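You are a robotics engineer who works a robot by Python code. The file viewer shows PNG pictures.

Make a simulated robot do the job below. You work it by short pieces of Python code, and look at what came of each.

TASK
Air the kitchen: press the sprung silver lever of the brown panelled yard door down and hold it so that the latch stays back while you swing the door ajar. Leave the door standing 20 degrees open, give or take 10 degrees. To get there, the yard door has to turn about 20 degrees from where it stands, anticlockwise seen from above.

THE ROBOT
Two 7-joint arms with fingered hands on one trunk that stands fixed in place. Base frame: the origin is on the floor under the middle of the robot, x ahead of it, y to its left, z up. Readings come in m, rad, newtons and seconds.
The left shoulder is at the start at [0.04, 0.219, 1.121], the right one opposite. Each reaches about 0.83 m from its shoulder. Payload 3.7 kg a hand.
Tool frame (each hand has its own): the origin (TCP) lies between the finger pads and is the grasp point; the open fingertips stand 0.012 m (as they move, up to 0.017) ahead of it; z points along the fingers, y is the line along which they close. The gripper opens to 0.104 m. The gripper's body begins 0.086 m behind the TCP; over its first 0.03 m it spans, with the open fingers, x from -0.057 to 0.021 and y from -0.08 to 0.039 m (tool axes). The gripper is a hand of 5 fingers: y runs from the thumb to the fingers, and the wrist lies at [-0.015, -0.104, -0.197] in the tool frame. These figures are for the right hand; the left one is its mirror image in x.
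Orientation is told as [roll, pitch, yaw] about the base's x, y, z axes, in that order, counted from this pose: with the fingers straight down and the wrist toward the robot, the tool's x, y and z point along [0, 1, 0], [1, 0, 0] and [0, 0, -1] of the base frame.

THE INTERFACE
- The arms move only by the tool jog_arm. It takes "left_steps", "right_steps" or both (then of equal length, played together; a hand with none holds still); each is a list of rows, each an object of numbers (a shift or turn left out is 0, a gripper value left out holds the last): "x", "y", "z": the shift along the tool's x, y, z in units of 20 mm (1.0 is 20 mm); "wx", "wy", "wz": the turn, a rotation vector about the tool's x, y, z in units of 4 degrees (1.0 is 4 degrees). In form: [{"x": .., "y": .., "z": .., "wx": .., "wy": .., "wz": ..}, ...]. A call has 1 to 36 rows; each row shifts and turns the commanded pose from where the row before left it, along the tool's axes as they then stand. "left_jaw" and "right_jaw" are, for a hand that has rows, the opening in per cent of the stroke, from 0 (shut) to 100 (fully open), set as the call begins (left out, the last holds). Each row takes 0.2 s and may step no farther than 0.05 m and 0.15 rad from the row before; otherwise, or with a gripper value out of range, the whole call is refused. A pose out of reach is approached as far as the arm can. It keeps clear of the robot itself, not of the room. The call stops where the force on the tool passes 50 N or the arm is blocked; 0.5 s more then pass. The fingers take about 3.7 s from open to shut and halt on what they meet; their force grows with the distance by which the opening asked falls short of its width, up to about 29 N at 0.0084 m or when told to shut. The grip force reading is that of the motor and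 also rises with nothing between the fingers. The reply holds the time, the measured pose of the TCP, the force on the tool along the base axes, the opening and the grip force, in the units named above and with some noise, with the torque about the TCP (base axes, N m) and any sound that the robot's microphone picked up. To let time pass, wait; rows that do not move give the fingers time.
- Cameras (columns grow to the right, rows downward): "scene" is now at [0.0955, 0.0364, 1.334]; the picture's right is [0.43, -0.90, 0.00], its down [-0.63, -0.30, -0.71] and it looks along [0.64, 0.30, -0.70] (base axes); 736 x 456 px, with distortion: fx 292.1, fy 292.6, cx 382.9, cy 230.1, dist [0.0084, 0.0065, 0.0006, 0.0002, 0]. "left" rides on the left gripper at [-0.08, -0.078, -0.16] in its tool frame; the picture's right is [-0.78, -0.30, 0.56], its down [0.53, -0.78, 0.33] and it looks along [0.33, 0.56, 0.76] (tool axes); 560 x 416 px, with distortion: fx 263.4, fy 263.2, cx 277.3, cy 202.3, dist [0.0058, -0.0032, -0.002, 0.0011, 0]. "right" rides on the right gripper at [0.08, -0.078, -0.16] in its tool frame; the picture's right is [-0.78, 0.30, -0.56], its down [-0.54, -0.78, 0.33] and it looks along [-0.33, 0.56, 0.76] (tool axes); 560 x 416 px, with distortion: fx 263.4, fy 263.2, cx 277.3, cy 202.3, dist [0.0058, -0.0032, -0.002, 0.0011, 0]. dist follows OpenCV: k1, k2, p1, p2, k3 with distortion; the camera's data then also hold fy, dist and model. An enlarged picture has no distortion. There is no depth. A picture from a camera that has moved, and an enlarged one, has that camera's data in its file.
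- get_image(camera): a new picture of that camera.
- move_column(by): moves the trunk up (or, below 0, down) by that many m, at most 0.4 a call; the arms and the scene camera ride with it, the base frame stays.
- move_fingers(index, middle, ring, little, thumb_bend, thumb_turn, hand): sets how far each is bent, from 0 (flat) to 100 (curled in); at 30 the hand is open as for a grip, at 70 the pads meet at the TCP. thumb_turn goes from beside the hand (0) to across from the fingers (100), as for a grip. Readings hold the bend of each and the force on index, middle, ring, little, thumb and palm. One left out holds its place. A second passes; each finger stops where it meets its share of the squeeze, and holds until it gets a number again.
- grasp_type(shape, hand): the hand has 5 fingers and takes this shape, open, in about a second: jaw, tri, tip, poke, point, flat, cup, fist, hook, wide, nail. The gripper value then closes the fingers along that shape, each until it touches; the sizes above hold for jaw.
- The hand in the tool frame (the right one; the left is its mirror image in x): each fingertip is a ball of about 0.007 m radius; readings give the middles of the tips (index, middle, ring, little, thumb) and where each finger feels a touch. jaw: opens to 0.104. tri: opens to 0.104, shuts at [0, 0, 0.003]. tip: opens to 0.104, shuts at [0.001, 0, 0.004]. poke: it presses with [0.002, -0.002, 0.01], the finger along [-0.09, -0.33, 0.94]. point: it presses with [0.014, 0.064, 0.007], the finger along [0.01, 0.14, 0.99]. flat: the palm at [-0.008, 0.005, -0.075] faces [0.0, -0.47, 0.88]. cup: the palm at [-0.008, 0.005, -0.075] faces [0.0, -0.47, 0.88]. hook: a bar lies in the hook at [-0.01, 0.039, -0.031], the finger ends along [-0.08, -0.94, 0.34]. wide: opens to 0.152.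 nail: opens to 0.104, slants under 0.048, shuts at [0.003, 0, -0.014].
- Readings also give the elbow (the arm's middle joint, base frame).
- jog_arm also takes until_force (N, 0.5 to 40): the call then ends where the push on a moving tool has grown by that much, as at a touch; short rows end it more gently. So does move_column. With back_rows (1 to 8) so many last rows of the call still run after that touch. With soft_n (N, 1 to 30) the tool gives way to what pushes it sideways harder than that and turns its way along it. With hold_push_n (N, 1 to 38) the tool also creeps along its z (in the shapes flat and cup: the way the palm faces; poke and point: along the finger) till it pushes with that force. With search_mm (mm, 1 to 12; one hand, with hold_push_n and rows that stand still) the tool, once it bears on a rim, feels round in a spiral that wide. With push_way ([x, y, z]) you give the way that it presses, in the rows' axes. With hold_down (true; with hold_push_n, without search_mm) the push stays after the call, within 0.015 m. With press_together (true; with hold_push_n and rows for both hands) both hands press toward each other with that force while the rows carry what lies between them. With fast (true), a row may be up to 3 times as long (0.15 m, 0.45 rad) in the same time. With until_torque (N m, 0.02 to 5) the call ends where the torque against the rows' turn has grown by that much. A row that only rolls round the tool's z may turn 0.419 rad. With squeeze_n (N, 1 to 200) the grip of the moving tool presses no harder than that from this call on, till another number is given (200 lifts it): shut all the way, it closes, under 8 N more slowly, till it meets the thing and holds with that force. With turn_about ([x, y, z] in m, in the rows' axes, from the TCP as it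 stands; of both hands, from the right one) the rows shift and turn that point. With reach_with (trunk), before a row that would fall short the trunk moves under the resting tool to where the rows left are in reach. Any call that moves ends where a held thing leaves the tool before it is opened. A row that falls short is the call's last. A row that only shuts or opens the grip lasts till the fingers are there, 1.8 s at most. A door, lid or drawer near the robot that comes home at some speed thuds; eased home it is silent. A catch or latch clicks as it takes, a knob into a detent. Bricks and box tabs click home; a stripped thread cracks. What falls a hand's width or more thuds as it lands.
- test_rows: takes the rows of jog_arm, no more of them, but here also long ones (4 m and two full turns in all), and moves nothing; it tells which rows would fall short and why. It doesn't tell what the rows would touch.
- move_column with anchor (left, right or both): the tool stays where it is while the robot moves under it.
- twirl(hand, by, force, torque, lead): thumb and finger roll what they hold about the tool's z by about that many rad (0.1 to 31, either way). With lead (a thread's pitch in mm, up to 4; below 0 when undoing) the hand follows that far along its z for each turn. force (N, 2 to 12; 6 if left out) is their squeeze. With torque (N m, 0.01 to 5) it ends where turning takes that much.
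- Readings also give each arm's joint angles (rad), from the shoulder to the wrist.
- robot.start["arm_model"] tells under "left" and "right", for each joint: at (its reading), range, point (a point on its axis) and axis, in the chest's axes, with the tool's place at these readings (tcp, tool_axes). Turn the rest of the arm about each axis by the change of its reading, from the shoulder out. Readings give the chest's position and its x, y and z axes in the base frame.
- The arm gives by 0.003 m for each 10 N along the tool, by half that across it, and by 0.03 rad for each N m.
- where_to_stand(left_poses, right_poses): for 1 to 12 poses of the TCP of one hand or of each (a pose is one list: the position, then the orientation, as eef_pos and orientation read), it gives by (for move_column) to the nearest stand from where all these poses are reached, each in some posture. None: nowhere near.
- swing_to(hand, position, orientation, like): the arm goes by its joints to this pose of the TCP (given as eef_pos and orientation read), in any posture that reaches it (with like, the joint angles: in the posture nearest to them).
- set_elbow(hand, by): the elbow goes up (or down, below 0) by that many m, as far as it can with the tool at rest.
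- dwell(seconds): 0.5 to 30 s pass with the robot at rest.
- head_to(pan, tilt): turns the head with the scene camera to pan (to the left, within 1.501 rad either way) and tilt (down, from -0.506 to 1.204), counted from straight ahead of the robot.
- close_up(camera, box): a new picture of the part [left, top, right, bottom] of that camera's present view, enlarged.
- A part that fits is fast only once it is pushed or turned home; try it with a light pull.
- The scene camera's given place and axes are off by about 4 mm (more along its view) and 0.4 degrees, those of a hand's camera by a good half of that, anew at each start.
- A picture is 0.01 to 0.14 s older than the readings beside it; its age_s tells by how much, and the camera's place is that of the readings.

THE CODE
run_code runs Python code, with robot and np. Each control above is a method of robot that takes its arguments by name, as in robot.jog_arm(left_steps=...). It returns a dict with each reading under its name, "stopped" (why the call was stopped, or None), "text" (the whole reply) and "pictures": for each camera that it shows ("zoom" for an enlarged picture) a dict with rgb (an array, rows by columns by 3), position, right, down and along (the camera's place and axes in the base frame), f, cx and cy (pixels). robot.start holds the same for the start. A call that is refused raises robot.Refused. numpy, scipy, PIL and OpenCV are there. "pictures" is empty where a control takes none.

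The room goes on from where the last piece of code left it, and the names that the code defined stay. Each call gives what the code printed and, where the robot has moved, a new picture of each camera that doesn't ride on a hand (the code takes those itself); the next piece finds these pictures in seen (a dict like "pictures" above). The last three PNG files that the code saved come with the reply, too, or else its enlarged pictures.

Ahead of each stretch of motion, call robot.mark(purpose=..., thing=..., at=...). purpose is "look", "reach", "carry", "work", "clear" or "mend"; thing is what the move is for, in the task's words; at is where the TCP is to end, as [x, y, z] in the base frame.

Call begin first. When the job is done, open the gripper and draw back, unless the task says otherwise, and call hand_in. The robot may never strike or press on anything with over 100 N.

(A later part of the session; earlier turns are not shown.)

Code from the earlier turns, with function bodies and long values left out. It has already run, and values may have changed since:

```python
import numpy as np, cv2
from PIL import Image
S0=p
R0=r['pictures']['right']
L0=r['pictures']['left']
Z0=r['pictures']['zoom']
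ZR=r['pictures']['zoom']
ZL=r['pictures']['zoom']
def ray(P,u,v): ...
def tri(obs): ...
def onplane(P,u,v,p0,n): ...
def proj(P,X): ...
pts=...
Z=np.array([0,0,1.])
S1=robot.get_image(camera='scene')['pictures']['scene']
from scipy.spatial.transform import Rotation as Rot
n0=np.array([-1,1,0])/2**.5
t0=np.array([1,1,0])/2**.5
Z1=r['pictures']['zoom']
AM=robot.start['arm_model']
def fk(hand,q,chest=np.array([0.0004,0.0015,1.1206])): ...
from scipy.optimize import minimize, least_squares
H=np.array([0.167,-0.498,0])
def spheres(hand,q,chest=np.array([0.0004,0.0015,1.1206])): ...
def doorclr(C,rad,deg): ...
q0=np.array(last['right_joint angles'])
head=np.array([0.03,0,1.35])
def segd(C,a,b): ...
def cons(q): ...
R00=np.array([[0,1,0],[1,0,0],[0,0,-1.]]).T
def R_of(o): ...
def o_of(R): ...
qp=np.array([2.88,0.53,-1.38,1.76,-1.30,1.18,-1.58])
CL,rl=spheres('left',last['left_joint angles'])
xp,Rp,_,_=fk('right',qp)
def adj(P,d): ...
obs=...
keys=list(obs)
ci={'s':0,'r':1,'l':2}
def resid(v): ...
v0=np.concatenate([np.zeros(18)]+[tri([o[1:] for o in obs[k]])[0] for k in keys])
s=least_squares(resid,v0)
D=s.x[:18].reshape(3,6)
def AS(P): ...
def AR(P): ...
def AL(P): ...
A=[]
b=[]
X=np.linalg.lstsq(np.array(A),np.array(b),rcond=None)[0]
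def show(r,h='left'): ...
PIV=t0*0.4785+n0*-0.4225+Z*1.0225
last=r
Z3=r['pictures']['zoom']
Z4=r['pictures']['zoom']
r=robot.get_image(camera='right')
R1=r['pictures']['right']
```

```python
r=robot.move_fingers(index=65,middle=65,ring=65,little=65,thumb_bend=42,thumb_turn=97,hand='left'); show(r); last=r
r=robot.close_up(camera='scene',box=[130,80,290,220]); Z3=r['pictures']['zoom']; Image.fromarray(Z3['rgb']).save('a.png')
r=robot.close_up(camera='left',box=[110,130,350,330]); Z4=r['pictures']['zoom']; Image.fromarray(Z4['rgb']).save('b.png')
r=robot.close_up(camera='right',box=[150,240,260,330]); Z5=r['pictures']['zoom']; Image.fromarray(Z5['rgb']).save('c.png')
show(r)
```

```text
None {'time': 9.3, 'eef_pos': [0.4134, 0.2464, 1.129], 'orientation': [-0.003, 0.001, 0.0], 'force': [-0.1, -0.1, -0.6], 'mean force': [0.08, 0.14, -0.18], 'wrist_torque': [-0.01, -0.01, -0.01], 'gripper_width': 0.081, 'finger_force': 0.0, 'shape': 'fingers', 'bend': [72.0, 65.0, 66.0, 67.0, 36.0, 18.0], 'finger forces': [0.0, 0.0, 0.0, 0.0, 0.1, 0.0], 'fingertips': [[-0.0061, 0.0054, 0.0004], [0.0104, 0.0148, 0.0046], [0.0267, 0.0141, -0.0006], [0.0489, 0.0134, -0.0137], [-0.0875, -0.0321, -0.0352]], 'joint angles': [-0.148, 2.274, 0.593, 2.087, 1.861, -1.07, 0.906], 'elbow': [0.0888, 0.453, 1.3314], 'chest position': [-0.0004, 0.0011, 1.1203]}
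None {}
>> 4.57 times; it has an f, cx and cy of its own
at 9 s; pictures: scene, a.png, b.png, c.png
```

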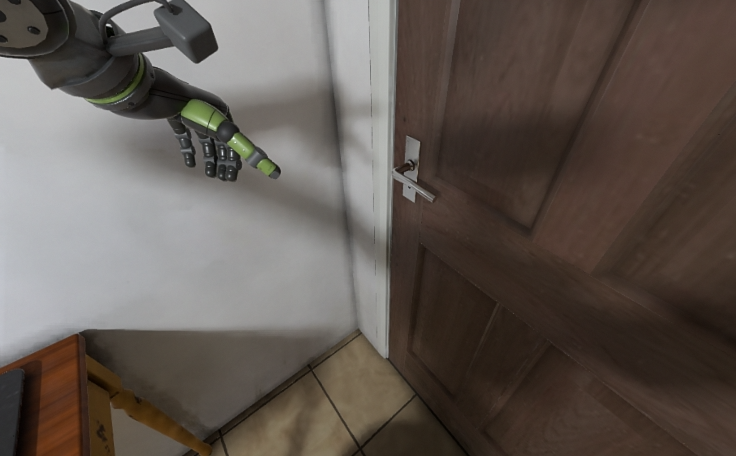

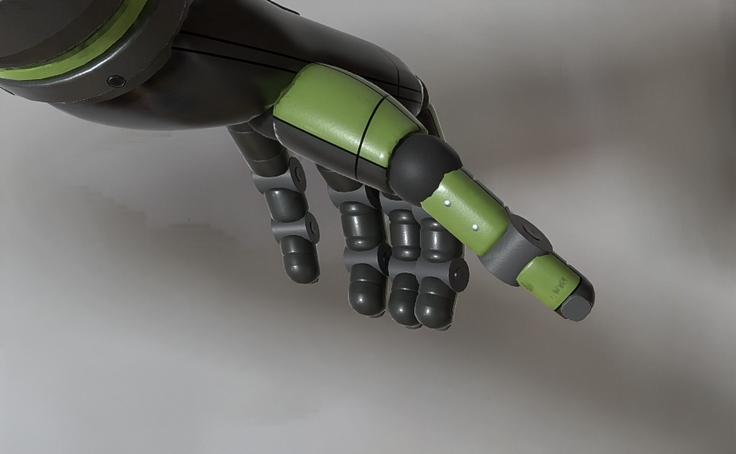

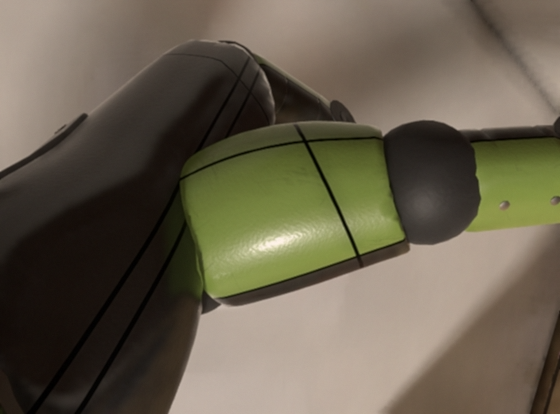

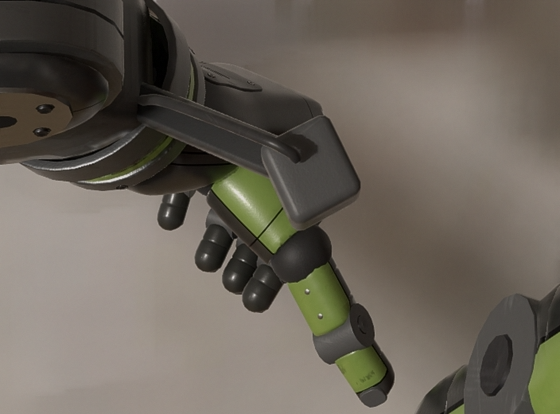

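```python
print(last['text'])
r=robot.get_image(camera='left'); print(r['text']); Image.fromarray(r['pictures']['left']['rgb']).save('b.png')
r=robot.close_up(camera='scene',box=[130,80,290,220]); Z3b=r['pictures']['zoom']; Image.fromarray(Z3b['rgb']).save('a.png')
x=np.array(last['left_eef_pos']);R=R_of(last['left_orientation'])
def tl(X): return R.T@(X-x)
for nm,P,u,v,xx in [('idx tip',AS(Z3),434,310,-0.0061),('idx DIP',AS(Z3),460,274,-0.014),('idx PIP',AL(Z4),341,117,-0.014),('lit DIP',AS(Z3),313,229,0.04),('lit PIP',AS(Z3),298,175,0.038),('lit base',AS(Z3),252,130,0.043),('lit tip',AS(Z3),302,266,0.0489),('ring DIP',AS(Z3),386,258,0.019),('ring PIP',AS(Z3),353,192,0.027),('mid PIP',AS(Z3),400,200,0.0104),('mid DIP',AS(Z3),405,265,0.0104),('idx MCP out',AL(Z4),235,44,-0.008)]:
    print(nm,tl(onplane(P,u,v,x+R[:,0]*xx,R[:,0])))
```

```text
time: 9.3
left_eef_pos: [0.4134, 0.2464, 1.129]
left_orientation: [-0.003, 0.001, 0.0]
left_force: [-0.1, -0.1, -0.6]
left_mean force: [0.08, 0.14, -0.18]
left_wrist_torque: [-0.01, -0.01, -0.01]
left_gripper_width: 0.081
left_finger_force: 0.0
left_shape: fingers
left_bend: [72.0, 65.0, 66.0, 67.0, 36.0, 18.0]
left_finger forces: [0.0, 0.0, 0.0, 0.0, 0.1, 0.0]
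left_fingertips: [[-0.0061, 0.0054, 0.0004], [0.0104, 0.0148, 0.0046], [0.0267, 0.0141, -0.0006], [0.0489, 0.0134, -0.0137], [-0.0875, -0.0321, -0.0352]]
left_joint angles: [-0.148, 2.274, 0.593, 2.087, 1.861, -1.07, 0.906]
left_elbow: [0.0888, 0.453, 1.3314]
right_eef_pos: [0.2347, 0.0517, 1.447]
right_orientation: [0.598, -0.565, 0.156]
right_force: [0.2, 0.5, -0.6]
right_mean force: [-0.04, 0.03, 0.06]
right_wrist_torque: [-0.02, 0.04, 0.01]
right_gripper_width: 0.1037
right_finger_force: 0.1
right_shape: jaw
right_bend: [30.0, 30.0, 30.0, 30.0, 30.0, 97.0]
right_finger forces: [0.0, 0.1, 0.0, 0.0, 0.0, 0.0]
right_fingertips: [[0.0061, 0.0579, 0.0023], [-0.0107, 0.0601, 0.0039], [-0.0278, 0.0588, 0.0003], [-0.0427, 0.0571, -0.0193], [-0.0006, -0.0589, 0.0016]]
right_joint angles: [2.855, 0.525, -1.342, 1.756, -1.319, 1.213, -1.576]
right_elbow: [0.1151, -0.3594, 1.3929]
trunk travel left (down, up): [-0.358, 0.113]
chest position: [-0.0004, 0.0011, 1.1203]
chest axes: [[1.0, 0.0, 0.0], [0.0, 1.0, -0.0008], [0.0, 0.0008, 1.0]]
head pan, tilt: [0.098, 0.721]
taken
idx tip [-0.0061  0.0027 -0.0084]
idx DIP [-0.014   0.0155 -0.0178]
idx PIP [-0.014   0.0391 -0.0285]
lit DIP [ 0.04    0.0148 -0.0351]
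lit PIP [ 0.038   0.0173 -0.0561]
lit base [ 0.043   0.0114 -0.0753]
lit tip [ 0.0489  0.011  -0.0206]
ring DIP [ 0.019   0.0208 -0.0204]
ring PIP [ 0.027   0.0282 -0.0449]
mid PIP [ 0.0104  0.0308 -0.041 ]
mid DIP [ 0.0104  0.0186 -0.0188]
idx MCP out [-0.008   0.0531 -0.0689]
at 9 s; pictures: b.png, a.png
```

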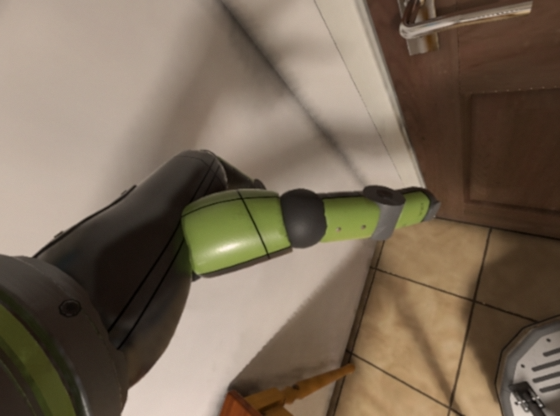

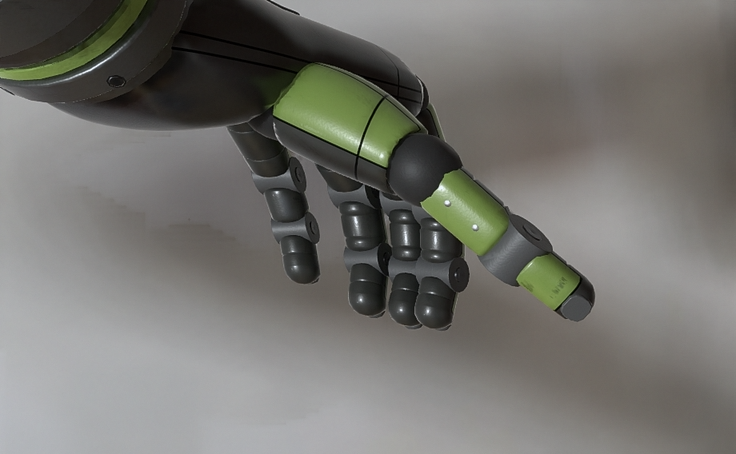

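```python
B=np.array([0,0.011,-0.062])
def rv(a,deg): return Rot.from_rotvec(np.array(a)*np.radians(deg)).as_matrix()
# pressing: tip (-t0) goes down
axp=np.cross(-t0,-Z); print(axp)
def pose(lev=0,door=0,up=0,fwd=0,along=0.088,tilt=20,yaw=-10,lead=3):
    R=rv(axp,lead)@R_of([0,-np.radians(tilt),np.radians(-45+yaw)])
    b=PIV-t0*along+Z*up-n0*fwd
    x=b-R@B
    Q=rv(axp,lev); x=PIV+Q@(x-PIV); R=Q@R
    Q=rv(Z,door); x=H+Q@(x-H); R=Q@R
    return x,R
def rows(cur,poses):
    out=[];x,R=cur
    for x2,R2 in poses:
        d=R.T@(x2-x)/0.02; w=np.degrees(Rot.from_matrix(R.T@R2).as_rotvec())/4
        out.append(dict(zip(['x','y','z','wx','wy','wz'],map(float,[*d,*w])))); x,R=x2,R2
    return out
def meas(r): return np.array(r['left_eef_pos']),R_of(r['left_orientation'])
path=[pose(up=0.10,fwd=0.0),pose(up=0.07,fwd=0.011),pose(fwd=0.005),pose(20),pose(40),pose(40,5),pose(40,10),pose(40,15),pose(40,20),pose(20,20),pose(0,20),pose(0,20,0.05,0.011),pose(0,20,0.10,0.011),pose(0,20,0.15,-0.04,along=-0.05)]
W=np.array([0.015,-0.104,-0.197]); sh=np.array([0.0396,0.2198,1.1214])
for x,R in path:
    w=x+R@W; print(x,w,np.linalg.norm(w-sh).round(3),np.linalg.norm(w-sh-Z*0.1).round(3),x+R@np.array([-0.08,-0.078,-0.16]))
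print(robot.test_rows(left_steps=rows(meas(last),path))['text'])
print(robot.where_to_stand(left_poses=[[*map(float,x),*map(float,o_of(R))] for x,R in path[2:]])['text'])
```

```text
[ 0.7071 -0.7071  0.    ]
[ 0.5834 -0.0292  1.0605] [0.4954 0.109  1.2121] 0.478 0.469 [0.4399 0.0252 1.181 ]
[ 0.5912 -0.037   1.0305] [0.5032 0.1013 1.1821] 0.482 0.48 [0.4477 0.0174 1.151 ]
[ 0.5869 -0.0328  0.9605] [0.499  0.1055 1.1121] 0.473 0.486 [0.4435 0.0217 1.081 ]
[ 0.6021 -0.0105  0.9346] [0.4759 0.0896 1.0892] 0.456 0.474 [0.4322 0.0175 1.0263]
[0.6259 0.0133 0.9193] [0.4632 0.0768 1.0583] 0.451 0.476 [0.4381 0.0234 0.9712]
[0.5796 0.0513 0.9193] [0.4119 0.1004 1.0583] 0.396 0.424 [0.3916 0.045  0.9712]
[0.5302 0.0852 0.9193] [0.3588 0.1195 1.0583] 0.341 0.372 [0.3434 0.0625 0.9712]
[0.478  0.1147 0.9193] [0.3043 0.1338 1.0583] 0.285 0.323 [0.2939 0.0758 0.9712]
[0.4234 0.1394 0.9193] [0.2487 0.1434 1.0583] 0.231 0.276 [0.2434 0.0847 0.9712]
[0.4091 0.1089 0.9346] [0.2563 0.1598 1.0892] 0.227 0.261 [0.2399 0.0771 1.0263]
[0.398  0.0849 0.9605] [0.268  0.1848 1.1121] 0.231 0.256 [0.2445 0.087  1.081 ]
[0.4079 0.0803 1.0105] [0.278  0.1801 1.1621] 0.245 0.249 [0.2545 0.0824 1.131 ]
[0.4079 0.0803 1.0605] [0.278  0.1801 1.2121] 0.258 0.242 [0.2545 0.0824 1.181 ]
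[0.42   0.2269 1.1105] [0.2901 0.3267 1.2621] 0.307 0.275 [0.2666 0.229  1.231 ]
left hand would fall short: row 1, 2, 3, 4, 5, 6, 7, 8, 10 (row 1: joint 1, 2 at its end (1 is at the shoulder); short by 0.046 m and 0.14 rad; another posture of the arm reaches the last pose; with reach_with the robot looks for a place from which the rows are in reach)
left fingertips at the last pose, as now bent (base frame): [[0.421, 0.219, 1.113], [0.438, 0.228, 1.113], [0.446, 0.242, 1.118], [0.454, 0.262, 1.132], [0.335, 0.18, 1.129]]
by: 0.1
at 9 s; pictures: scene
```

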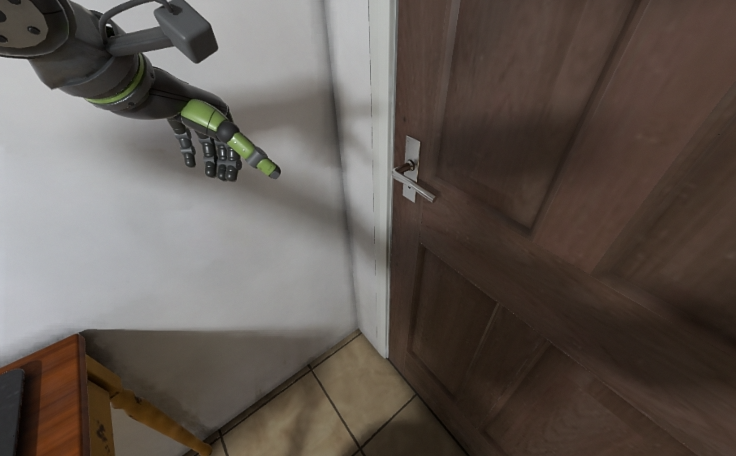

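```python
ch=np.array([0.0004,0.0015,1.2206]); rl_=np.array(AM['left']['range'])
def ik(x,R,qs,w=0.003):
    def f(q):
        x2,R2,P,A=fk('left',q,ch); return np.concatenate([x2-x,0.3*Rot.from_matrix(R2@R.T).as_rotvec(),w*(q-qs)])
    s=least_squares(f,np.clip(qs,rl_[:,0]+0.02,rl_[:,1]-0.02),bounds=(rl_[:,0]+0.01,rl_[:,1]-0.01)); return s.x,np.linalg.norm(s.fun[:6])
ql=np.array(last['left_joint angles'])
pre=pose(up=0.115,fwd=-0.025)
for qs in ([1.0,0.9,0.9,1.6,0,0,0],[1.3,0.7,1.3,1.6,1.5,-0.6,0.9],[1.4,0.7,1.5,1.6,0.3,0.8,1],[1.4,0.7,1.5,1.6,2.7,-0.8,0],[0.9,0.6,0.9,1.6,2.0,-0.8,0.9],[1.8,0.6,2,1.6,2.0,-0.8,0.9]):
    q,e=ik(*pre,np.array(qs)); print('start',q,round(e,4),fk('left',q,ch)[2][3])
    for p in [path[i] for i in (2,4,6,8,10,12)]:
        q,e=ik(*p,q); print('    ',q.round(2),round(e,4),fk('left',q,ch)[2][3].round(3))
```

```text
start [ 0.873   0.1128 -0.4256  1.6316  0.8219 -1.3936 -0.2742] 0.0001 [0.2936 0.2475 1.0323]
     [ 0.72  0.08 -0.49  1.44  0.78 -1.12 -0.45] 0.0 [0.262 0.235 0.995]
     [ 0.65  0.15 -0.69  1.49  0.26 -0.88 -0.6 ] 0.0 [0.242 0.253 0.979]
     [ 0.34  0.27 -0.59  1.97  0.03 -1.1  -0.44] 0.0 [0.157 0.295 0.936]
     [-0.    0.34 -0.54  2.34 -0.23 -1.23 -0.33] 0.0 [0.056 0.316 0.919]
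     [ 0.06  0.23 -0.27  2.42  0.39 -1.4  -0.1 ] 0.0 [0.077 0.286 0.913]
     [ 0.43  0.15 -0.26  2.46  0.48 -1.8   0.04] 0.0 [0.189 0.263 0.944]
start [ 0.9572  0.2579 -0.6118  1.6315  0.9502 -1.2542 -0.1568] 0.0001 [0.3022 0.2898 1.0567]
     [ 0.81  0.2  -0.68  1.44  0.9  -1.   -0.33] 0.0 [0.277 0.272 1.016]
     [ 0.74  0.24 -0.85  1.49  0.29 -0.85 -0.42] 0.0 [0.259 0.28  0.999]
     [ 0.45  0.41 -0.76  1.97  0.04 -1.09 -0.24] 0.0 [0.181 0.332 0.96 ]
     [ 0.14  0.51 -0.71  2.34 -0.23 -1.29 -0.09] 0.0 [0.093 0.365 0.944]
     [ 0.15  0.45 -0.42  2.42  0.41 -1.29  0.14] 0.0 [0.1   0.352 0.939]
     [ 0.51  0.37 -0.39  2.46  0.58 -1.67  0.26] 0.0 [0.201 0.329 0.971]
start [ 2.0421 -0.3914  2.5556  1.2047  1.8731  1.2899  1.2643] 0.0908 [0.312  0.1089 1.3417]
     [ 1.72 -0.39  2.56  0.97  1.99  1.1   1.18] 0.0784 [0.336 0.109 1.25 ]
     [ 1.62 -0.39  2.56  1.    2.35  0.83  0.29] 0.1088 [0.337 0.109 1.22 ]
     [ 1.78 -0.39  2.56  1.78  2.59  1.36 -0.07] 0.1307 [0.334 0.109 1.267]
     [ 1.78 -0.39  2.56  2.33  2.74  1.75 -0.24] 0.1229 [0.334 0.109 1.266]
     [ 1.97 -0.39  2.56  2.33  2.34  1.72  0.38] 0.0938 [0.32  0.109 1.321]
     [ 2.37 -0.39  2.56  2.42  2.1   1.56  0.53] 0.0966 [0.258 0.109 1.424]
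start [ 0.951   0.2491 -0.5991  1.6312  0.9427 -1.2637 -0.1645] 0.0001 [0.3017 0.2873 1.0548]
     [ 0.8   0.2  -0.67  1.44  0.89 -1.01 -0.33] 0.0 [0.276 0.27  1.014]
     [ 0.73  0.23 -0.84  1.49  0.29 -0.85 -0.44] 0.0 [0.258 0.278 0.998]
     [ 0.44  0.4  -0.75  1.97  0.04 -1.09 -0.25] 0.0 [0.18  0.33  0.958]
     [ 0.12  0.5  -0.7   2.34 -0.23 -1.28 -0.11] 0.0 [0.09  0.362 0.942]
     [ 0.14  0.44 -0.41  2.42  0.41 -1.3   0.13] 0.0 [0.098 0.348 0.936]
     [ 0.5   0.36 -0.38  2.46  0.57 -1.68  0.25] 0.0 [0.201 0.325 0.968]
start [ 0.9902  0.3002 -0.6747  1.6314  0.9884 -1.2073 -0.1227] 0.0001 [0.3046 0.3019 1.0664]
     [ 0.84  0.24 -0.75  1.44  0.93 -0.96 -0.29] 0.0 [0.281 0.283 1.024]
     [ 0.77  0.26 -0.91  1.49  0.29 -0.83 -0.37] 0.0 [0.264 0.287 1.007]
     [ 0.49  0.44 -0.81  1.97  0.05 -1.09 -0.17] 0.0 [0.189 0.343 0.969]
     [ 0.19  0.56 -0.78  2.34 -0.22 -1.3  -0.02] 0.0 [0.105 0.378 0.953]
     [ 0.18  0.53 -0.48  2.42  0.41 -1.26  0.22] 0.0 [0.108 0.371 0.951]
     [ 0.54  0.45 -0.43  2.46  0.6  -1.62  0.33] 0.0 [0.205 0.349 0.983]
start [ 2.042  -0.3914  2.5556  1.2048  1.8734  1.2899  1.2641] 0.0908 [0.312  0.1089 1.3417]
     [ 1.72 -0.39  2.56  0.97  1.99  1.1   1.18] 0.0784 [0.336 0.109 1.25 ]
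     [ 1.62 -0.39  2.56  1.    2.35  0.83  0.29] 0.1088 [0.337 0.109 1.22 ]
     [ 1.78 -0.39  2.56  1.78  2.59  1.36 -0.07] 0.1307 [0.334 0.109 1.267]
     [ 1.78 -0.39  2.56  2.33  2.74  1.75 -0.24] 0.1229 [0.334 0.109 1.266]
     [ 1.97 -0.39  2.56  2.33  2.34  1.72  0.38] 0.0938 [0.32  0.109 1.321]
     [ 2.37 -0.39  2.56  2.42  2.1   1.56  0.53] 0.0966 [0.258 0.109 1.424]
at 9 s; pictures: none, as the robot has not moved
```

```python
CR,rr=spheres('right',last['right_joint angles'],ch)
def chk(q1):
    xa=fk('left',ql,ch)[0]; xb=fk('left',q1,ch)[0]
    for f in np.linspace(0,1,9):
        q=ql+(q1-ql)*f; C,rad=spheres('left',q,ch); x=fk('left',q,ch)[0]
        print('  ',round(f,2),x.round(3),'dev',segd(x[None],xa,xb).round(3),'wall',(0.745-C@t0-rad).min().round(3),'door',doorclr(C,rad,0).min().round(3),'rh',(np.linalg.norm(C[:,None]-CR[None],axis=2)-rad[:,None]-rr[None]).min().round(3))
for kw in (dict(up=0.13,fwd=-0.06),dict(up=0.13,fwd=-0.15)):
  pre=pose(**kw)
  for qs in ([0.9,0.5,-0.8,1.8,1.1,-1.1,0],[1.3,0.7,-1.2,1.8,1.3,-0.9,0.2],[1.8,0.8,-1.8,1.8,1.9,-0.5,0]):
    q,e=ik(*pre,np.array(qs)); print(kw,q,e,fk('left',q,ch)[2][3]); chk(q)
```

```text
{'up': 0.13, 'fwd': -0.06} [ 1.0521  0.4666 -0.7736  1.7635  1.0979 -1.1574 -0.0108] 7.859605224243618e-06 [0.2982 0.3502 1.0905]
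   0.0 [0.414 0.246 1.231] dev [0.] wall 0.194 door 0.294 rh 0.171
   0.12 [0.425 0.319 1.234] dev [0.074] wall 0.133 door 0.343 rh 0.223
   0.25 [0.433 0.369 1.21 ] dev [0.126] wall 0.09 door 0.375 rh 0.284
   0.38 [0.449 0.387 1.168] dev [0.158] wall 0.067 door 0.376 rh 0.336
   0.5 [0.474 0.367 1.124] dev [0.172] wall 0.065 door 0.341 rh 0.368
   0.62 [0.504 0.311 1.088] dev [0.173] wall 0.087 door 0.273 rh 0.373
   0.75 [0.532 0.227 1.071] dev [0.143] wall 0.132 door 0.187 rh 0.368
   0.88 [0.547 0.124 1.073] dev [0.083] wall 0.197 door 0.097 rh 0.346
   1.0 [0.541 0.013 1.09 ] dev [0.] wall 0.227 door 0.02 rh 0.316
{'up': 0.13, 'fwd': -0.06} [ 1.34    0.6312 -1.1939  1.7633  1.2626 -0.8629  0.1316] 5.544121285675115e-06 [0.3012 0.3921 1.1677]
   0.0 [0.414 0.246 1.231] dev [0.] wall 0.194 door 0.294 rh 0.171
   0.12 [0.425 0.319 1.235] dev [0.074] wall 0.131 door 0.344 rh 0.223
   0.25 [0.435 0.367 1.213] dev [0.124] wall 0.089 door 0.375 rh 0.285
   0.38 [0.453 0.38  1.174] dev [0.15] wall 0.068 door 0.372 rh 0.334
   0.5 [0.481 0.354 1.134] dev [0.159] wall 0.068 door 0.33 rh 0.361
   0.62 [0.512 0.292 1.105] dev [0.154] wall 0.094 door 0.257 rh 0.365
   0.75 [0.537 0.206 1.09 ] dev [0.12] wall 0.14 door 0.17 rh 0.351
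   0.88 [0.547 0.108 1.088] dev [0.064] wall 0.19 door 0.087 rh 0.332
   1.0 [0.541 0.013 1.09 ] dev [0.] wall 0.195 door 0.02 rh 0.316
{'up': 0.13, 'fwd': -0.06} [ 1.8241  0.6518 -1.8427  1.7628  1.4724 -0.4537  0.2675] 8.986193627096898e-05 [0.2962 0.397  1.2826]
   0.0 [0.414 0.246 1.231] dev [0.] wall 0.194 door 0.294 rh 0.171
   0.12 [0.426 0.323 1.236] dev [0.078] wall 0.127 door 0.349 rh 0.229
   0.25 [0.438 0.366 1.212] dev [0.123] wall 0.086 door 0.376 rh 0.295
   0.38 [0.462 0.364 1.176] dev [0.139] wall 0.07 door 0.358 rh 0.341
   0.5 [0.495 0.318 1.142] dev [0.138] wall 0.081 door 0.297 rh 0.358
   0.62 [0.525 0.238 1.123] dev [0.115] wall 0.117 door 0.212 rh 0.347
   0.75 [0.54  0.145 1.113] dev [0.071] wall 0.173 door 0.126 rh 0.326
   0.88 [0.541 0.063 1.104] dev [0.025] wall 0.184 door 0.06 rh 0.313
   1.0 [0.541 0.013 1.09 ] dev [0.] wall 0.195 door 0.02 rh 0.302
{'up': 0.13, 'fwd': -0.15} [ 0.9227  0.7136 -0.6629  2.0553  1.1992 -1.175   0.038 ] 1.6165307222536733e-05 [0.2467 0.4183 1.0846]
   0.0 [0.414 0.246 1.231] dev [0.] wall 0.194 door 0.294 rh 0.171
   0.12 [0.416 0.306 1.226] dev [0.06] wall 0.149 door 0.337 rh 0.216
   0.25 [0.417 0.345 1.203] dev [0.103] wall 0.121 door 0.364 rh 0.265
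   0.38 [0.423 0.358 1.169] dev [0.128] wall 0.108 door 0.368 rh 0.306
   0.5 [0.436 0.343 1.133] dev [0.14] wall 0.112 door 0.345 rh 0.332
   0.62 [0.453 0.303 1.103] dev [0.137] wall 0.134 door 0.298 rh 0.342
   0.75 [0.47  0.24  1.085] dev [0.112] wall 0.171 door 0.237 rh 0.338
   0.88 [0.48  0.163 1.082] dev [0.065] wall 0.213 door 0.17 rh 0.324
   1.0 [0.477 0.077 1.09 ] dev [0.] wall 0.215 door 0.11 rh 0.305
{'up': 0.13, 'fwd': -0.15} [ 1.2831  0.9108 -1.1459  2.0552  1.3131 -0.8526  0.1609] 1.6434615395328787e-05 [0.2421 0.4593 1.1703]
   0.0 [0.414 0.246 1.231] dev [0.] wall 0.194 door 0.294 rh 0.171
   0.12 [0.417 0.309 1.229] dev [0.062] wall 0.146 door 0.34 rh 0.216
   0.25 [0.42  0.348 1.208] dev [0.104] wall 0.116 door 0.368 rh 0.265
   0.38 [0.428 0.358 1.176] dev [0.125] wall 0.103 door 0.369 rh 0.305
   0.5 [0.443 0.339 1.143] dev [0.131] wall 0.109 door 0.341 rh 0.33
   0.62 [0.462 0.293 1.117] dev [0.123] wall 0.133 door 0.289 rh 0.336
   0.75 [0.477 0.228 1.101] dev [0.095] wall 0.173 door 0.226 rh 0.329
   0.88 [0.483 0.152 1.094] dev [0.051] wall 0.202 door 0.162 rh 0.316
   1.0 [0.477 0.077 1.09 ] dev [0.] wall 0.189 door 0.11 rh 0.305
{'up': 0.13, 'fwd': -0.15} [ 1.8281  0.9416 -1.8123  2.0548  1.4096 -0.509   0.2754] 9.871832317691174e-05 [0.2364 0.4649 1.2685]
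   0.0 [0.414 0.246 1.231] dev [0.] wall 0.194 door 0.294 rh 0.171
   0.12 [0.418 0.316 1.231] dev [0.07] wall 0.139 door 0.347 rh 0.221
   0.25 [0.422 0.355 1.21 ] dev [0.111] wall 0.107 door 0.377 rh 0.276
   0.38 [0.434 0.357 1.178] dev [0.124] wall 0.098 door 0.369 rh 0.316
   0.5 [0.454 0.322 1.149] dev [0.119] wall 0.11 door 0.326 rh 0.333
   0.62 [0.474 0.261 1.129] dev [0.098] wall 0.145 door 0.262 rh 0.33
   0.75 [0.484 0.188 1.117] dev [0.061] wall 0.19 door 0.195 rh 0.315
   0.88 [0.483 0.121 1.106] dev [0.024] wall 0.194 door 0.141 rh 0.303
   1.0 [0.477 0.077 1.09 ] dev [0.] wall 0.189 door 0.11 rh 0.305
at 9 s; pictures: none, as the robot has not moved
```

```python
pre=pose(up=0.13,fwd=-0.12)
q,e=ik(*pre,np.array([1.15,0.72,-0.95,1.96,1.22,-1.0,0.08])); print(q,e)
robot.mark(purpose='reach',thing='silver lever',at=pre[0].tolist())
r=robot.move_column(by=0.105); show(r)
r=robot.swing_to(hand='left',position=pre[0].tolist(),orientation=o_of(pre[1]).tolist(),like=q.tolist()); show(r); last=r
print(robot.test_rows(left_steps=rows(meas(last),path))['text'])
L1=robot.get_image(camera='left')['pictures']['left']; Image.fromarray(L1['rgb']).save('a.png')
```

```text
[ 1.1347  0.7465 -0.9421  1.9658  1.2327 -1.003   0.106 ] 1.7629085509986362e-06
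None {'time': 11.2, 'eef_pos': [0.4154, 0.2464, 1.2338], 'orientation': [-0.003, 0.003, 0.0], 'force': [-0.7, 0.6, 0.1], 'wrist_torque': [0.0, 0.0, -0.02], 'gripper_width': 0.0434, 'finger_force': 0.1, 'shape': 'fingers', 'bend': [65.0, 65.0, 66.0, 62.0, 47.0, 97.0], 'finger forces': [0.0, 0.0, 0.0, 0.1, 0.0, 0.0], 'fingertips': [[-0.0061, 0.0138, 0.0041], [0.0104, 0.0148, 0.0046], [0.0267, 0.0141, -0.0006], [0.0539, 0.0134, -0.0121], [-0.0052, -0.0454, 0.0026]], 'joint angles': [-0.147, 2.272, 0.592, 2.087, 1.861, -1.073, 0.904], 'elbow': [0.0902, 0.4531, 1.4366], 'chest position': [0.0, 0.0013, 1.2246]}
None {'time': 15.4, 'eef_pos': [0.4979, 0.0553, 1.0912], 'orientation': [0.053, -0.342, -0.975], 'force': [0.4, -0.3, -0.2], 'wrist_torque': [0.01, -0.01, -0.02], 'gripper_width': 0.0434, 'finger_force': 0.1, 'shape': 'fingers', 'bend': [65.0, 65.0, 66.0, 62.0, 47.0, 97.0], 'finger forces': [0.0, 0.0, 0.1, 0.0, 0.0, 0.0], 'fingertips': [[-0.0061, 0.0138, 0.0041], [0.0104, 0.0148, 0.0046], [0.0267, 0.0141, -0.0006], [0.0539, 0.0134, -0.0121], [-0.0045, -0.0449, 0.0034]], 'joint angles': [1.108, 0.745, -0.922, 1.977, 1.216, -1.009, 0.105], 'elbow': [0.2644, 0.4203, 1.13], 'chest position': [0.0024, 0.0012, 1.2257]}
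every row is in reach
left fingertips at the last pose, as now bent (base frame): [[0.429, 0.214, 1.111], [0.439, 0.228, 1.112], [0.447, 0.241, 1.116], [0.459, 0.266, 1.129], [0.386, 0.249, 1.092]]
at 15 s; pictures: scene, a.png
```

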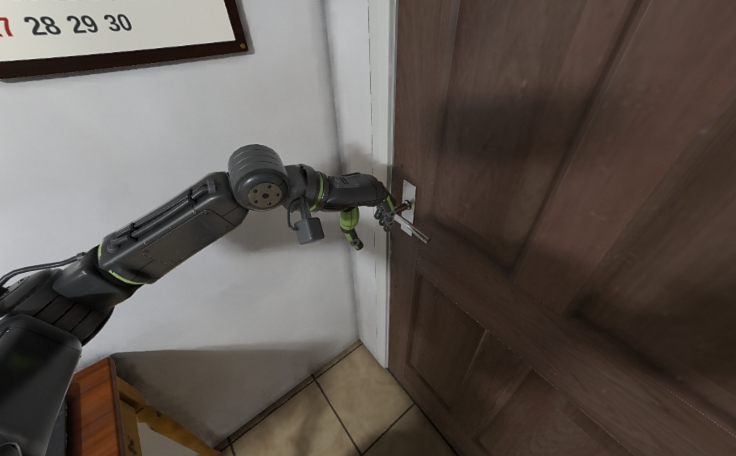

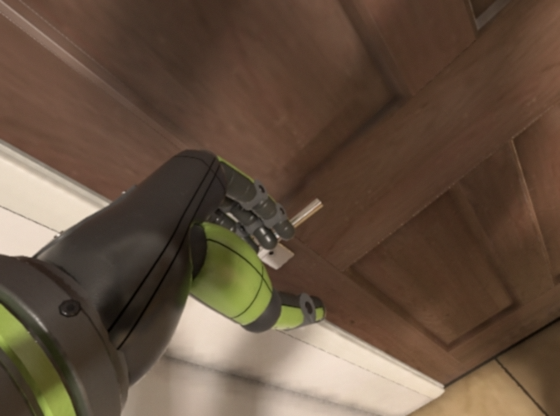

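```python
PT=dict(zip(keys,s.x[18:].reshape(-1,3)))
def draw(P,Xs,name):
    im=P['rgb'].copy()
    for X in Xs:
        u,v=proj(P,X); cv2.circle(im,(int(round(u)),int(round(v))),3,(255,0,0),1)
    Image.fromarray(im).save(name)
def tips(r):
    x,R=meas(r); return [x+R@np.array(t) for t in r['left_fingertips']]
Za=AS(robot.close_up(camera='scene',box=[330,160,450,255])['pictures']['zoom'])
Zb=AL(robot.close_up(camera='left',box=[180,140,360,275])['pictures']['zoom'])
x,R=meas(last)
mk=[PT[k] for k in('bl','br','tl','tr','tip','key')]+[PIV]+tips(last)+[x+R@B]
draw(Za,mk,'a.png');draw(Zb,mk,'b.png')
```

```text
at 15 s; pictures: a.png, b.png
```

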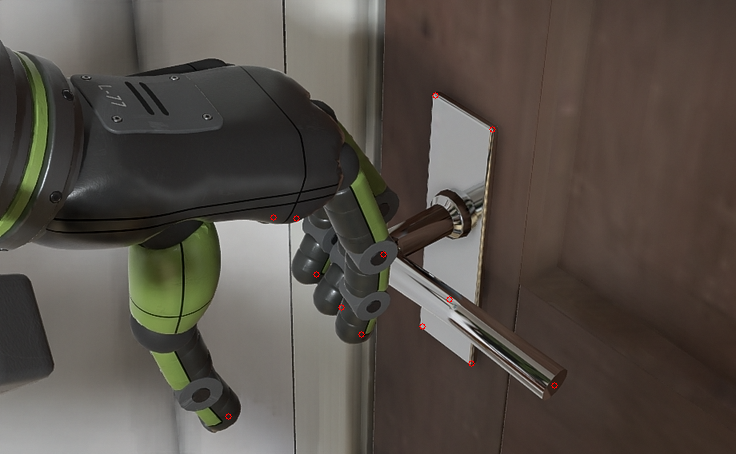

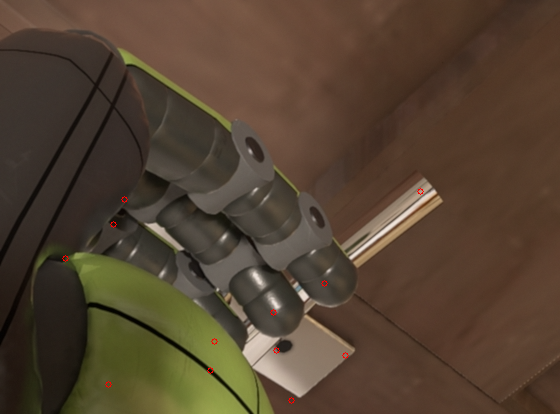

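```python
F={}
for nm,a,b in [('iPIP',(377,257),(253,149)),('iDIP',(372,307),(317,218)),('itip',(354,325),(326,277)),('mtip',(332,298),(275,309))]:
    X,e=tri([(Za,*a),(Zb,*b)]); F[nm]=tl(X); print(nm,F[nm],e)
for nm,a,b in [('tip',(555,384),(432,188)),('br',(470,363),(353,349)),('bl',(421,325),(300,396))]:
    X,e=tri([(Za,*a),(Zb,*b)]); print(nm,X,e,X@t0,X@n0)
for nm,u,v,xx in [('mPIPout',399,205,0.003),('iMCPout',359,160,-0.014),('mMCPout',335,110,0.005),('palm',300,220,-0.015),('palm2',250,220,-0.015)]:
    F[nm]=tl(onplane(Za,u,v,x+R[:,0]*xx,R[:,0])); print(nm,F[nm])
for i,t in enumerate(last['left_fingertips']): F['tip%d'%i]=np.array(t)
for yaw in(-10,-6):
  xg,Rg=pose(yaw=yaw)
  for k,v in F.items():
    d=xg+Rg@v-PIV; print(yaw,k,'along',round(-d@t0,4),'fwd',round(-d@n0,4),'up',round(d[2],4))
```

```text
iPIP [-0.0193  0.0268 -0.0403] [0.0025, 0.0025]
iDIP [-0.0182  0.0183 -0.0179] [0.0021, 0.0021]
itip [-0.0096  0.0114 -0.0047] [0.0017, 0.0017]
mtip [ 0.0063  0.0114 -0.005 ] [0.002, 0.002]
tip [ 0.5491 -0.0407  1.0242] [0.0022, 0.0022] 0.3595000569155511 -0.4170827151966858
br [ 0.6431 -0.0071  0.9475] [0.0016, 0.0016] 0.44970730034862005 -0.4597588746387037
bl [0.6711 0.0195 0.946 ] [0.0023, 0.0023] 0.48833144331218686 -0.46073434898216187
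mPIPout [ 0.003   0.0481 -0.035 ]
iMCPout [-0.014   0.0352 -0.0839]
mMCPout [ 0.005   0.0392 -0.0903]
palm [-0.015   0.0088 -0.0763]
palm2 [-0.015  -0.006  -0.0891]
-10 iPIP along 0.1101 fwd 0.0186 up -0.0162
-10 iDIP along 0.1076 fwd 0.0184 up -0.0401
-10 itip along 0.0981 fwd 0.018 up -0.0543
-10 mtip along 0.0825 fwd 0.0206 up -0.0532
-10 mPIPout along 0.092 fwd 0.044 up -0.0129
-10 iMCPout along 0.1059 fwd 0.0126 up 0.0279
-10 mMCPout along 0.0879 fwd 0.0174 up 0.0362
-10 palm along 0.1022 fwd -0.0094 up 0.012
-10 palm2 along 0.0994 fwd -0.0275 up 0.0191
-10 tip0 along 0.0952 fwd 0.0238 up -0.0616
-10 tip1 along 0.0791 fwd 0.0278 up -0.0609
-10 tip2 along 0.0629 fwd 0.0282 up -0.0554
-10 tip3 along 0.0359 fwd 0.0284 up -0.0434
-10 tip4 along 0.083 fwd -0.0305 up -0.0804
-6 iPIP along 0.1087 fwd 0.0201 up -0.0161
-6 iDIP along 0.1063 fwd 0.0199 up -0.04
-6 itip along 0.0968 fwd 0.0189 up -0.0543
-6 mtip along 0.081 fwd 0.0204 up -0.0531
-6 mPIPout along 0.089 fwd 0.0442 up -0.0128
-6 iMCPout along 0.105 fwd 0.0137 up 0.028
-6 mMCPout along 0.0867 fwd 0.0172 up 0.0363
-6 palm along 0.1028 fwd -0.0085 up 0.0119
-6 palm2 along 0.1013 fwd -0.0267 up 0.019
-6 tip0 along 0.0935 fwd 0.0245 up -0.0615
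-6 tip1 along 0.0772 fwd 0.0273 up -0.0608
-6 tip2 along 0.061 fwd 0.0266 up -0.0553
-6 tip3 along 0.0341 fwd 0.0249 up -0.0433
-6 tip4 along 0.0851 fwd -0.0305 up -0.0805
at 15 s; pictures: none, as the robot has not moved
```

```python
import functools
P_=functools.partial(pose,yaw=-8)
def bez(pts_,u):
    p=[np.array(a,float) for a in pts_]
    while len(p)>1: p=[a+(b-a)*u for a,b in zip(p[:-1],p[1:])]
    return p[0]
ps=[]
N=14
for i in range(1,N+1):
    u=i/N; u=u*u*(3-2*u)*0.6+0.4*u
    f,up=bez([(-0.12,0.13),(0.0,0.125),(0.005,0.125),(0.005,0.11),(0.005,0.055)],u)
    ps.append(pose(up=up,fwd=f,yaw=-10+2*u)); print(round(f,3),round(up,3),end=' | ')
robot.mark(purpose='reach',thing='silver lever',at=P_()[0].tolist())
r=robot.jog_arm(left_steps=rows(pre,ps)); show(r); last=r; cmd=ps[-1]
def err(r,cmd):
    x,R=meas(r); d=x-cmd[0]; print('err t,n,z',(d@t0).round(4),(d@n0).round(4),d[2].round(4),'rot',Rot.from_matrix(R@cmd[1].T).as_rotvec())
err(r,cmd)
def pics(mk=[]):
    x,R=meas(last); c=proj(robot.get_image(camera='scene')['pictures']['scene'],x+R@B)
    Za=AS(robot.close_up(camera='scene',box=[int(c[0]-62),int(c[1]-45),int(c[0]+62),int(c[1]+35)])['pictures']['zoom'])
    Zb=AL(robot.close_up(camera='left',box=[150,120,370,285])['pictures']['zoom'])
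    draw(Za,mk,'a.png');draw(Zb,mk,'b.png'); return Za,Zb
Za,Zb=pics([PT['tip'],PT['br'],PT['tr']])
```

```text
-0.103 0.129 | -0.082 0.128 | -0.06 0.127 | -0.04 0.126 | -0.024 0.124 | -0.012 0.121 | -0.004 0.117 | 0.001 0.111 | 0.003 0.104 | 0.004 0.095 | 0.005 0.084 | 0.005 0.073 | 0.005 0.063 | 0.005 0.055 | None {'time': 18.6, 'eef_pos': [0.5849, -0.0322, 1.0177], 'orientation': [0.055, -0.345, -0.946], 'force': [-3.5, 0.2, 1.0], 'wrist_torque': [-0.05, -0.2, -0.02], 'gripper_width': 0.0434, 'finger_force': 1.2, 'shape': 'fingers', 'bend': [65.0, 65.0, 66.0, 62.0, 47.0, 97.0], 'finger forces': [0.0, 3.4, 0.0, 0.0, 0.0, 0.0], 'fingertips': [[-0.0061, 0.0138, 0.0041], [0.0133, 0.0131, 0.0021], [0.0267, 0.0141, -0.0006], [0.0539, 0.0134, -0.0121], [-0.0045, -0.0449, 0.0034]], 'touch': [None, [0.0148, 0.0505, -0.0289], None, None, None], 'joint angles': [1.089, 0.391, -1.042, 1.524, 1.037, -0.859, 0.003], 'elbow': [0.3126, 0.3226, 1.0938], "left joints allow a turn about the tool's z of": [1.571, -2.094], 'chest position': [0.0019, 0.0009, 1.2257]}
>> left joints allow a turn about the tool's z of: [1.571, -2.094]
err t,n,z -0.0014 0.0019 0.0022 rot [-0.003  -0.0022 -0.0024]
at 19 s; pictures: scene, a.png, b.png
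```

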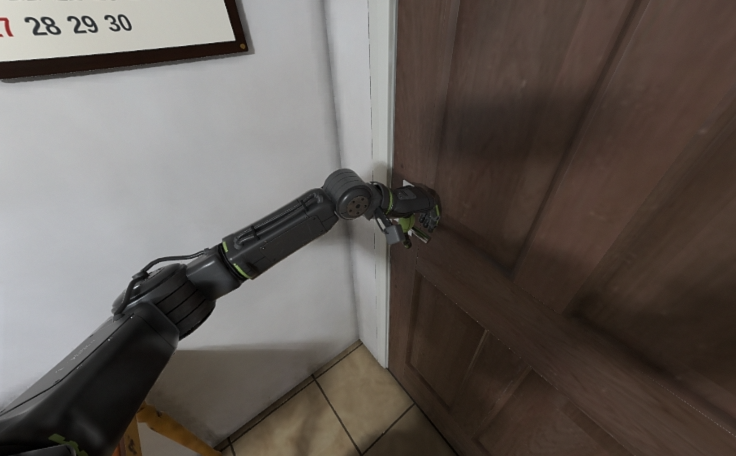

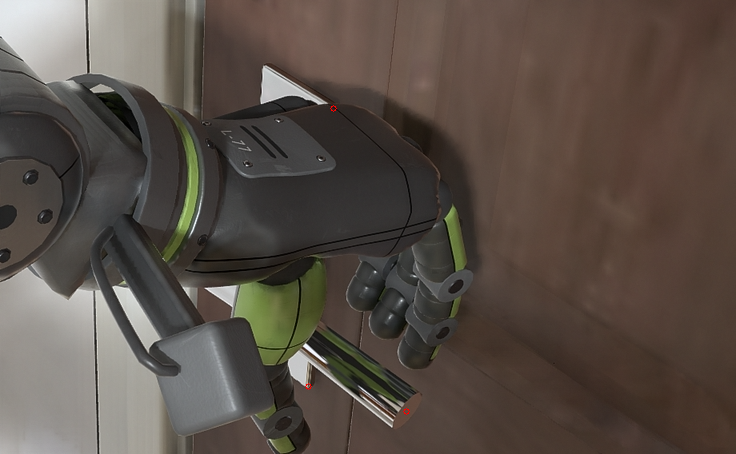

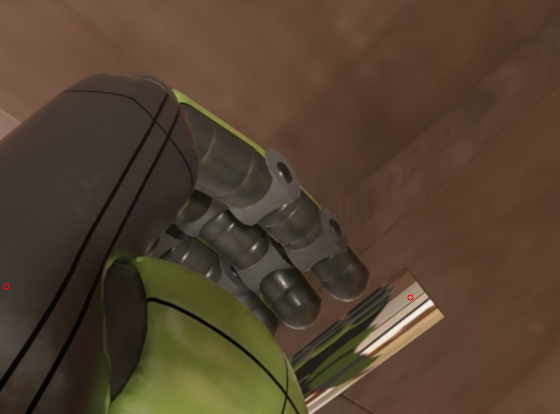

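```python
def touches(r,lev=0,door=0):
    x,R=meas(r)
    for i,t in enumerate(r.get('left_touch') or []):
        if t is not None:
            X=x+R@np.array(t); X=H+rv(Z,-door)@(X-H); d=rv(axp,-lev)@(X-PIV); print('touch',i,'along',round(-d@t0,4),'fwd',round(-d@n0,4),'up',round(d[2],4))
touches(last)
ps=[P_(up=0.052,fwd=0.0)]+[P_(up=u,fwd=-0.001) for u in np.linspace(0.046,-0.006,12)]
r=robot.jog_arm(left_steps=rows(cmd,ps),until_force=4); show(r); last=r; touches(r)
err(r,P_())
Za,Zb=pics([PT['tip'],PT['br'],PT['tr']])
```

```text
touch 1 along 0.0807 fwd 0.053 up 0.0402
None {'time': 21.7, 'eef_pos': [0.5826, -0.028, 0.9546], 'orientation': [0.054, -0.339, -0.944], 'force': [1.9, -0.3, 1.4], 'wrist_torque': [0.05, 0.08, -0.01], 'gripper_width': 0.0433, 'finger_force': 0.7, 'shape': 'fingers', 'bend': [66.0, 65.0, 66.0, 62.0, 47.0, 97.0], 'finger forces': [0.7, 0.0, 0.1, 0.0, 0.0, 1.0], 'fingertips': [[-0.0061, 0.0138, 0.0041], [0.0109, 0.0139, 0.0042], [0.0267, 0.0141, -0.0006], [0.0539, 0.0134, -0.0121], [-0.0045, -0.0449, 0.0034]], 'touch': [[-0.0113, 0.0222, -0.0634], None, None, None, None], 'joint angles': [1.002, 0.401, -1.093, 1.482, 1.007, -0.74, -0.037], 'elbow': [0.2933, 0.328, 1.0716], "left joints allow a turn about the tool's z of": [1.571, -2.269], 'chest position': [0.0009, 0.0006, 1.2256]}
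>> left joints allow a turn about the tool's z of: [1.571, -2.269]
touch 0 along 0.1009 fwd 0.007 up -0.0014
err t,n,z -0.0001 0.0015 -0.0059 rot [ 0.0013  0.0021 -0.0007]
at 22 s; pictures: scene, a.png, b.png
```

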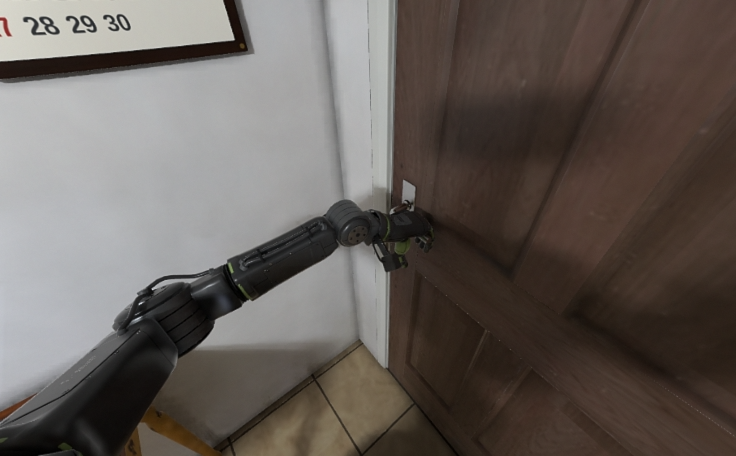

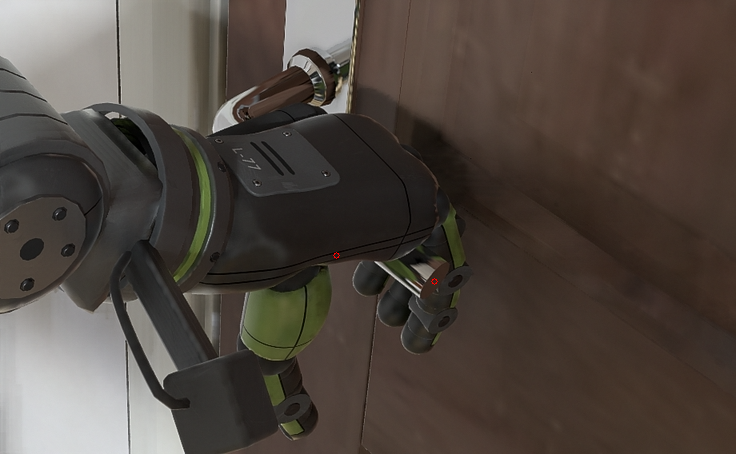

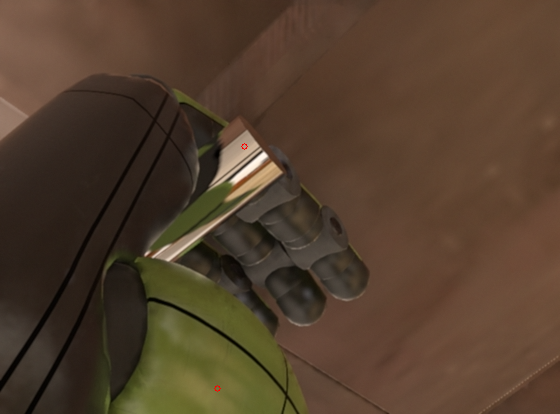

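```python
G=functools.partial(pose,yaw=-8,up=-0.006,fwd=-0.001)
cmd=G()
ps=[G(a,fwd=0.0) for a in np.linspace(2.5,30,12)]
robot.mark(purpose='work',thing='silver lever',at=ps[-1][0].tolist())
r=robot.jog_arm(left_steps=rows(cmd,ps),until_force=22); show(r); last=r; touches(r,30)
err(r,ps[-1])
def LV(X,lev,door=0): return H+rv(Z,door)@(PIV+rv(axp,lev)@(X-PIV)-H)
Za,Zb=pics([LV(PT['tip'],a) for a in (20,25,30)]+[PT['br'],PT['tr']])
```

```text
stopped in row 7 (left hand): the held thing left the tool; the commanded pose is now the measured one {'time': 23.8, 'eef_pos': [0.5969, -0.015, 0.9361], 'orientation': [0.328, -0.281, -1.031], 'force': [-0.4, -0.5, 2.2], 'wrist_torque': [0.11, 0.0, 0.01], 'gripper_width': 0.0438, 'finger_force': 0.9, 'shape': 'fingers', 'bend': [65.0, 65.0, 66.0, 62.0, 47.0, 97.0], 'finger forces': [0.2, 0.0, 0.0, 0.1, 0.0, 2.4], 'fingertips': [[-0.0057, 0.0141, 0.0038], [0.0109, 0.0139, 0.0042], [0.0267, 0.0141, -0.0006], [0.0539, 0.0134, -0.0121], [-0.0045, -0.0449, 0.0034]], 'joint angles': [0.986, 0.394, -1.147, 1.513, 0.71, -0.752, -0.01], 'elbow': [0.2981, 0.3246, 1.0684], "left joints allow a turn about the tool's z of": [1.92, -1.745], 'chest position': [0.0008, 0.0004, 1.2255]}
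>> left joints allow a turn about the tool's z of: [1.92, -1.745]
>> stopped in row 7 (left hand): the held thing left the tool; the commanded pose is now the measured one
err t,n,z -0.0263 0.0006 0.0156 rot [-0.1767  0.1868 -0.0014]
at 24 s; pictures: scene, a.png, b.png
```

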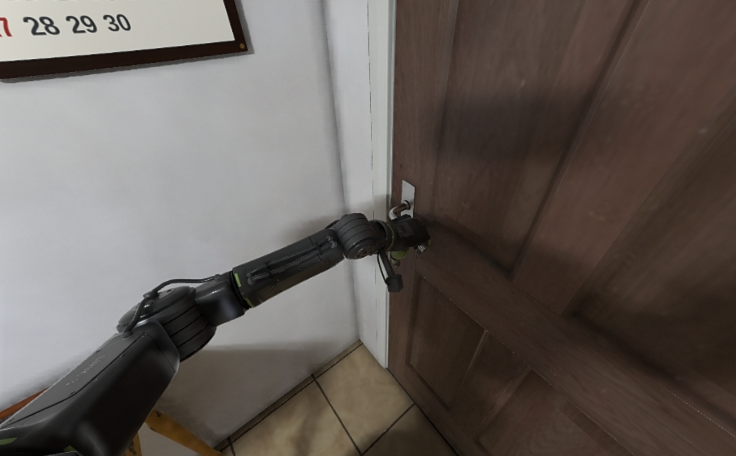

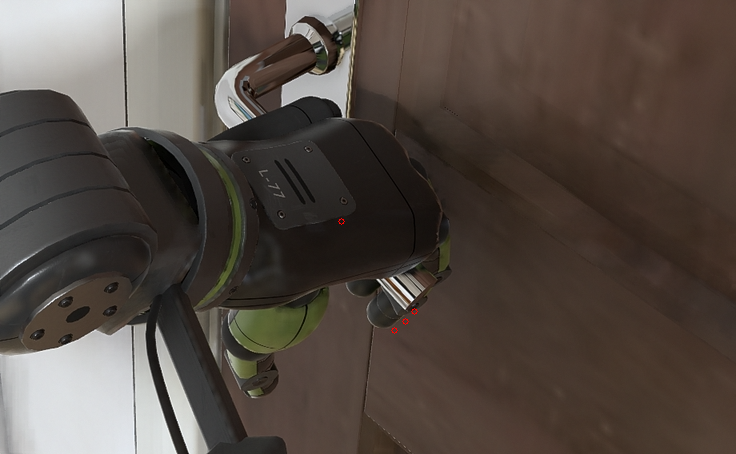

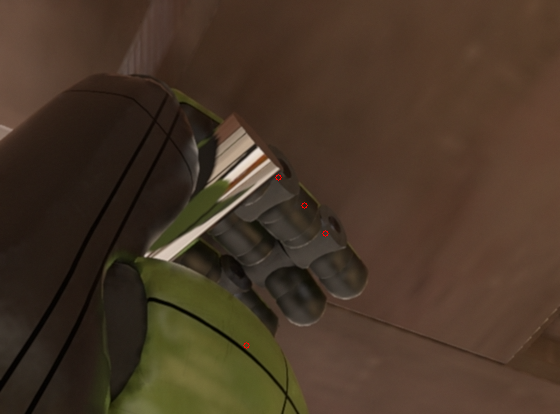

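```python
def state(r):
    x,R=meas(r); b=x+R@B
    def f(v):
        xx,RR=G(v[0],v[1],along=v[2]); return xx+RR@B-b
    return least_squares(f,[20,0,0.088]).x
st=state(last); print(st)
ps=[G(a,fwd=0.0) for a in np.arange(st[0]+2.5,56,2.5)]
robot.mark(purpose='work',thing='silver lever',at=G(40)[0].tolist())
r=robot.jog_arm(left_steps=rows(meas(last),ps),until_force=6); show(r); last=r
st=state(r); print(st); touches(r,st[0]); err(r,G(st[0]))
Za,Zb=pics([LV(PT['tip'],a) for a in (st[0],st[0]+5)]+[PT['br'],PT['tr']])
```

```text
[13.7254 -0.0717  0.089 ]
stopped in row 13 (left hand): the force on the tool changed by as much as was asked; the commanded pose now lies on the row's line, as far along as the tool got {'time': 26.9, 'eef_pos': [0.6313, 0.0165, 0.9158], 'orientation': [0.793, -0.154, -1.13], 'force': [-2.4, -1.2, 1.8], 'wrist_torque': [0.04, -0.03, 0.05], 'gripper_width': 0.0437, 'finger_force': 3.1, 'shape': 'fingers', 'bend': [65.0, 65.0, 66.0, 62.0, 47.0, 97.0], 'finger forces': [0.0, 0.0, 0.1, 0.2, 0.1, 4.0], 'fingertips': [[-0.0057, 0.0141, 0.0038], [0.0109, 0.0139, 0.0042], [0.0267, 0.0141, -0.0006], [0.0539, 0.0134, -0.0121], [-0.0045, -0.0449, 0.0034]], 'joint angles': [0.92, 0.358, -1.197, 1.485, 0.195, -0.754, -0.024], 'elbow': [0.2857, 0.3138, 1.0494], "left joints allow a turn about the tool's z of": [2.269, -1.396], 'chest position': [0.0006, 0.0004, 1.2255]}
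>> left joints allow a turn about the tool's z of: [2.269, -1.396]
>> stopped in row 13 (left hand): the force on the tool changed by as much as was asked; the commanded pose now lies on the row's line, as far along as the tool got
[40.4094 -0.1992  0.0886]
err t,n,z 0.0012 -0.0025 0.001 rot [ 0.0185 -0.0268  0.0013]
at 27 s; pictures: scene, a.png, b.png
```

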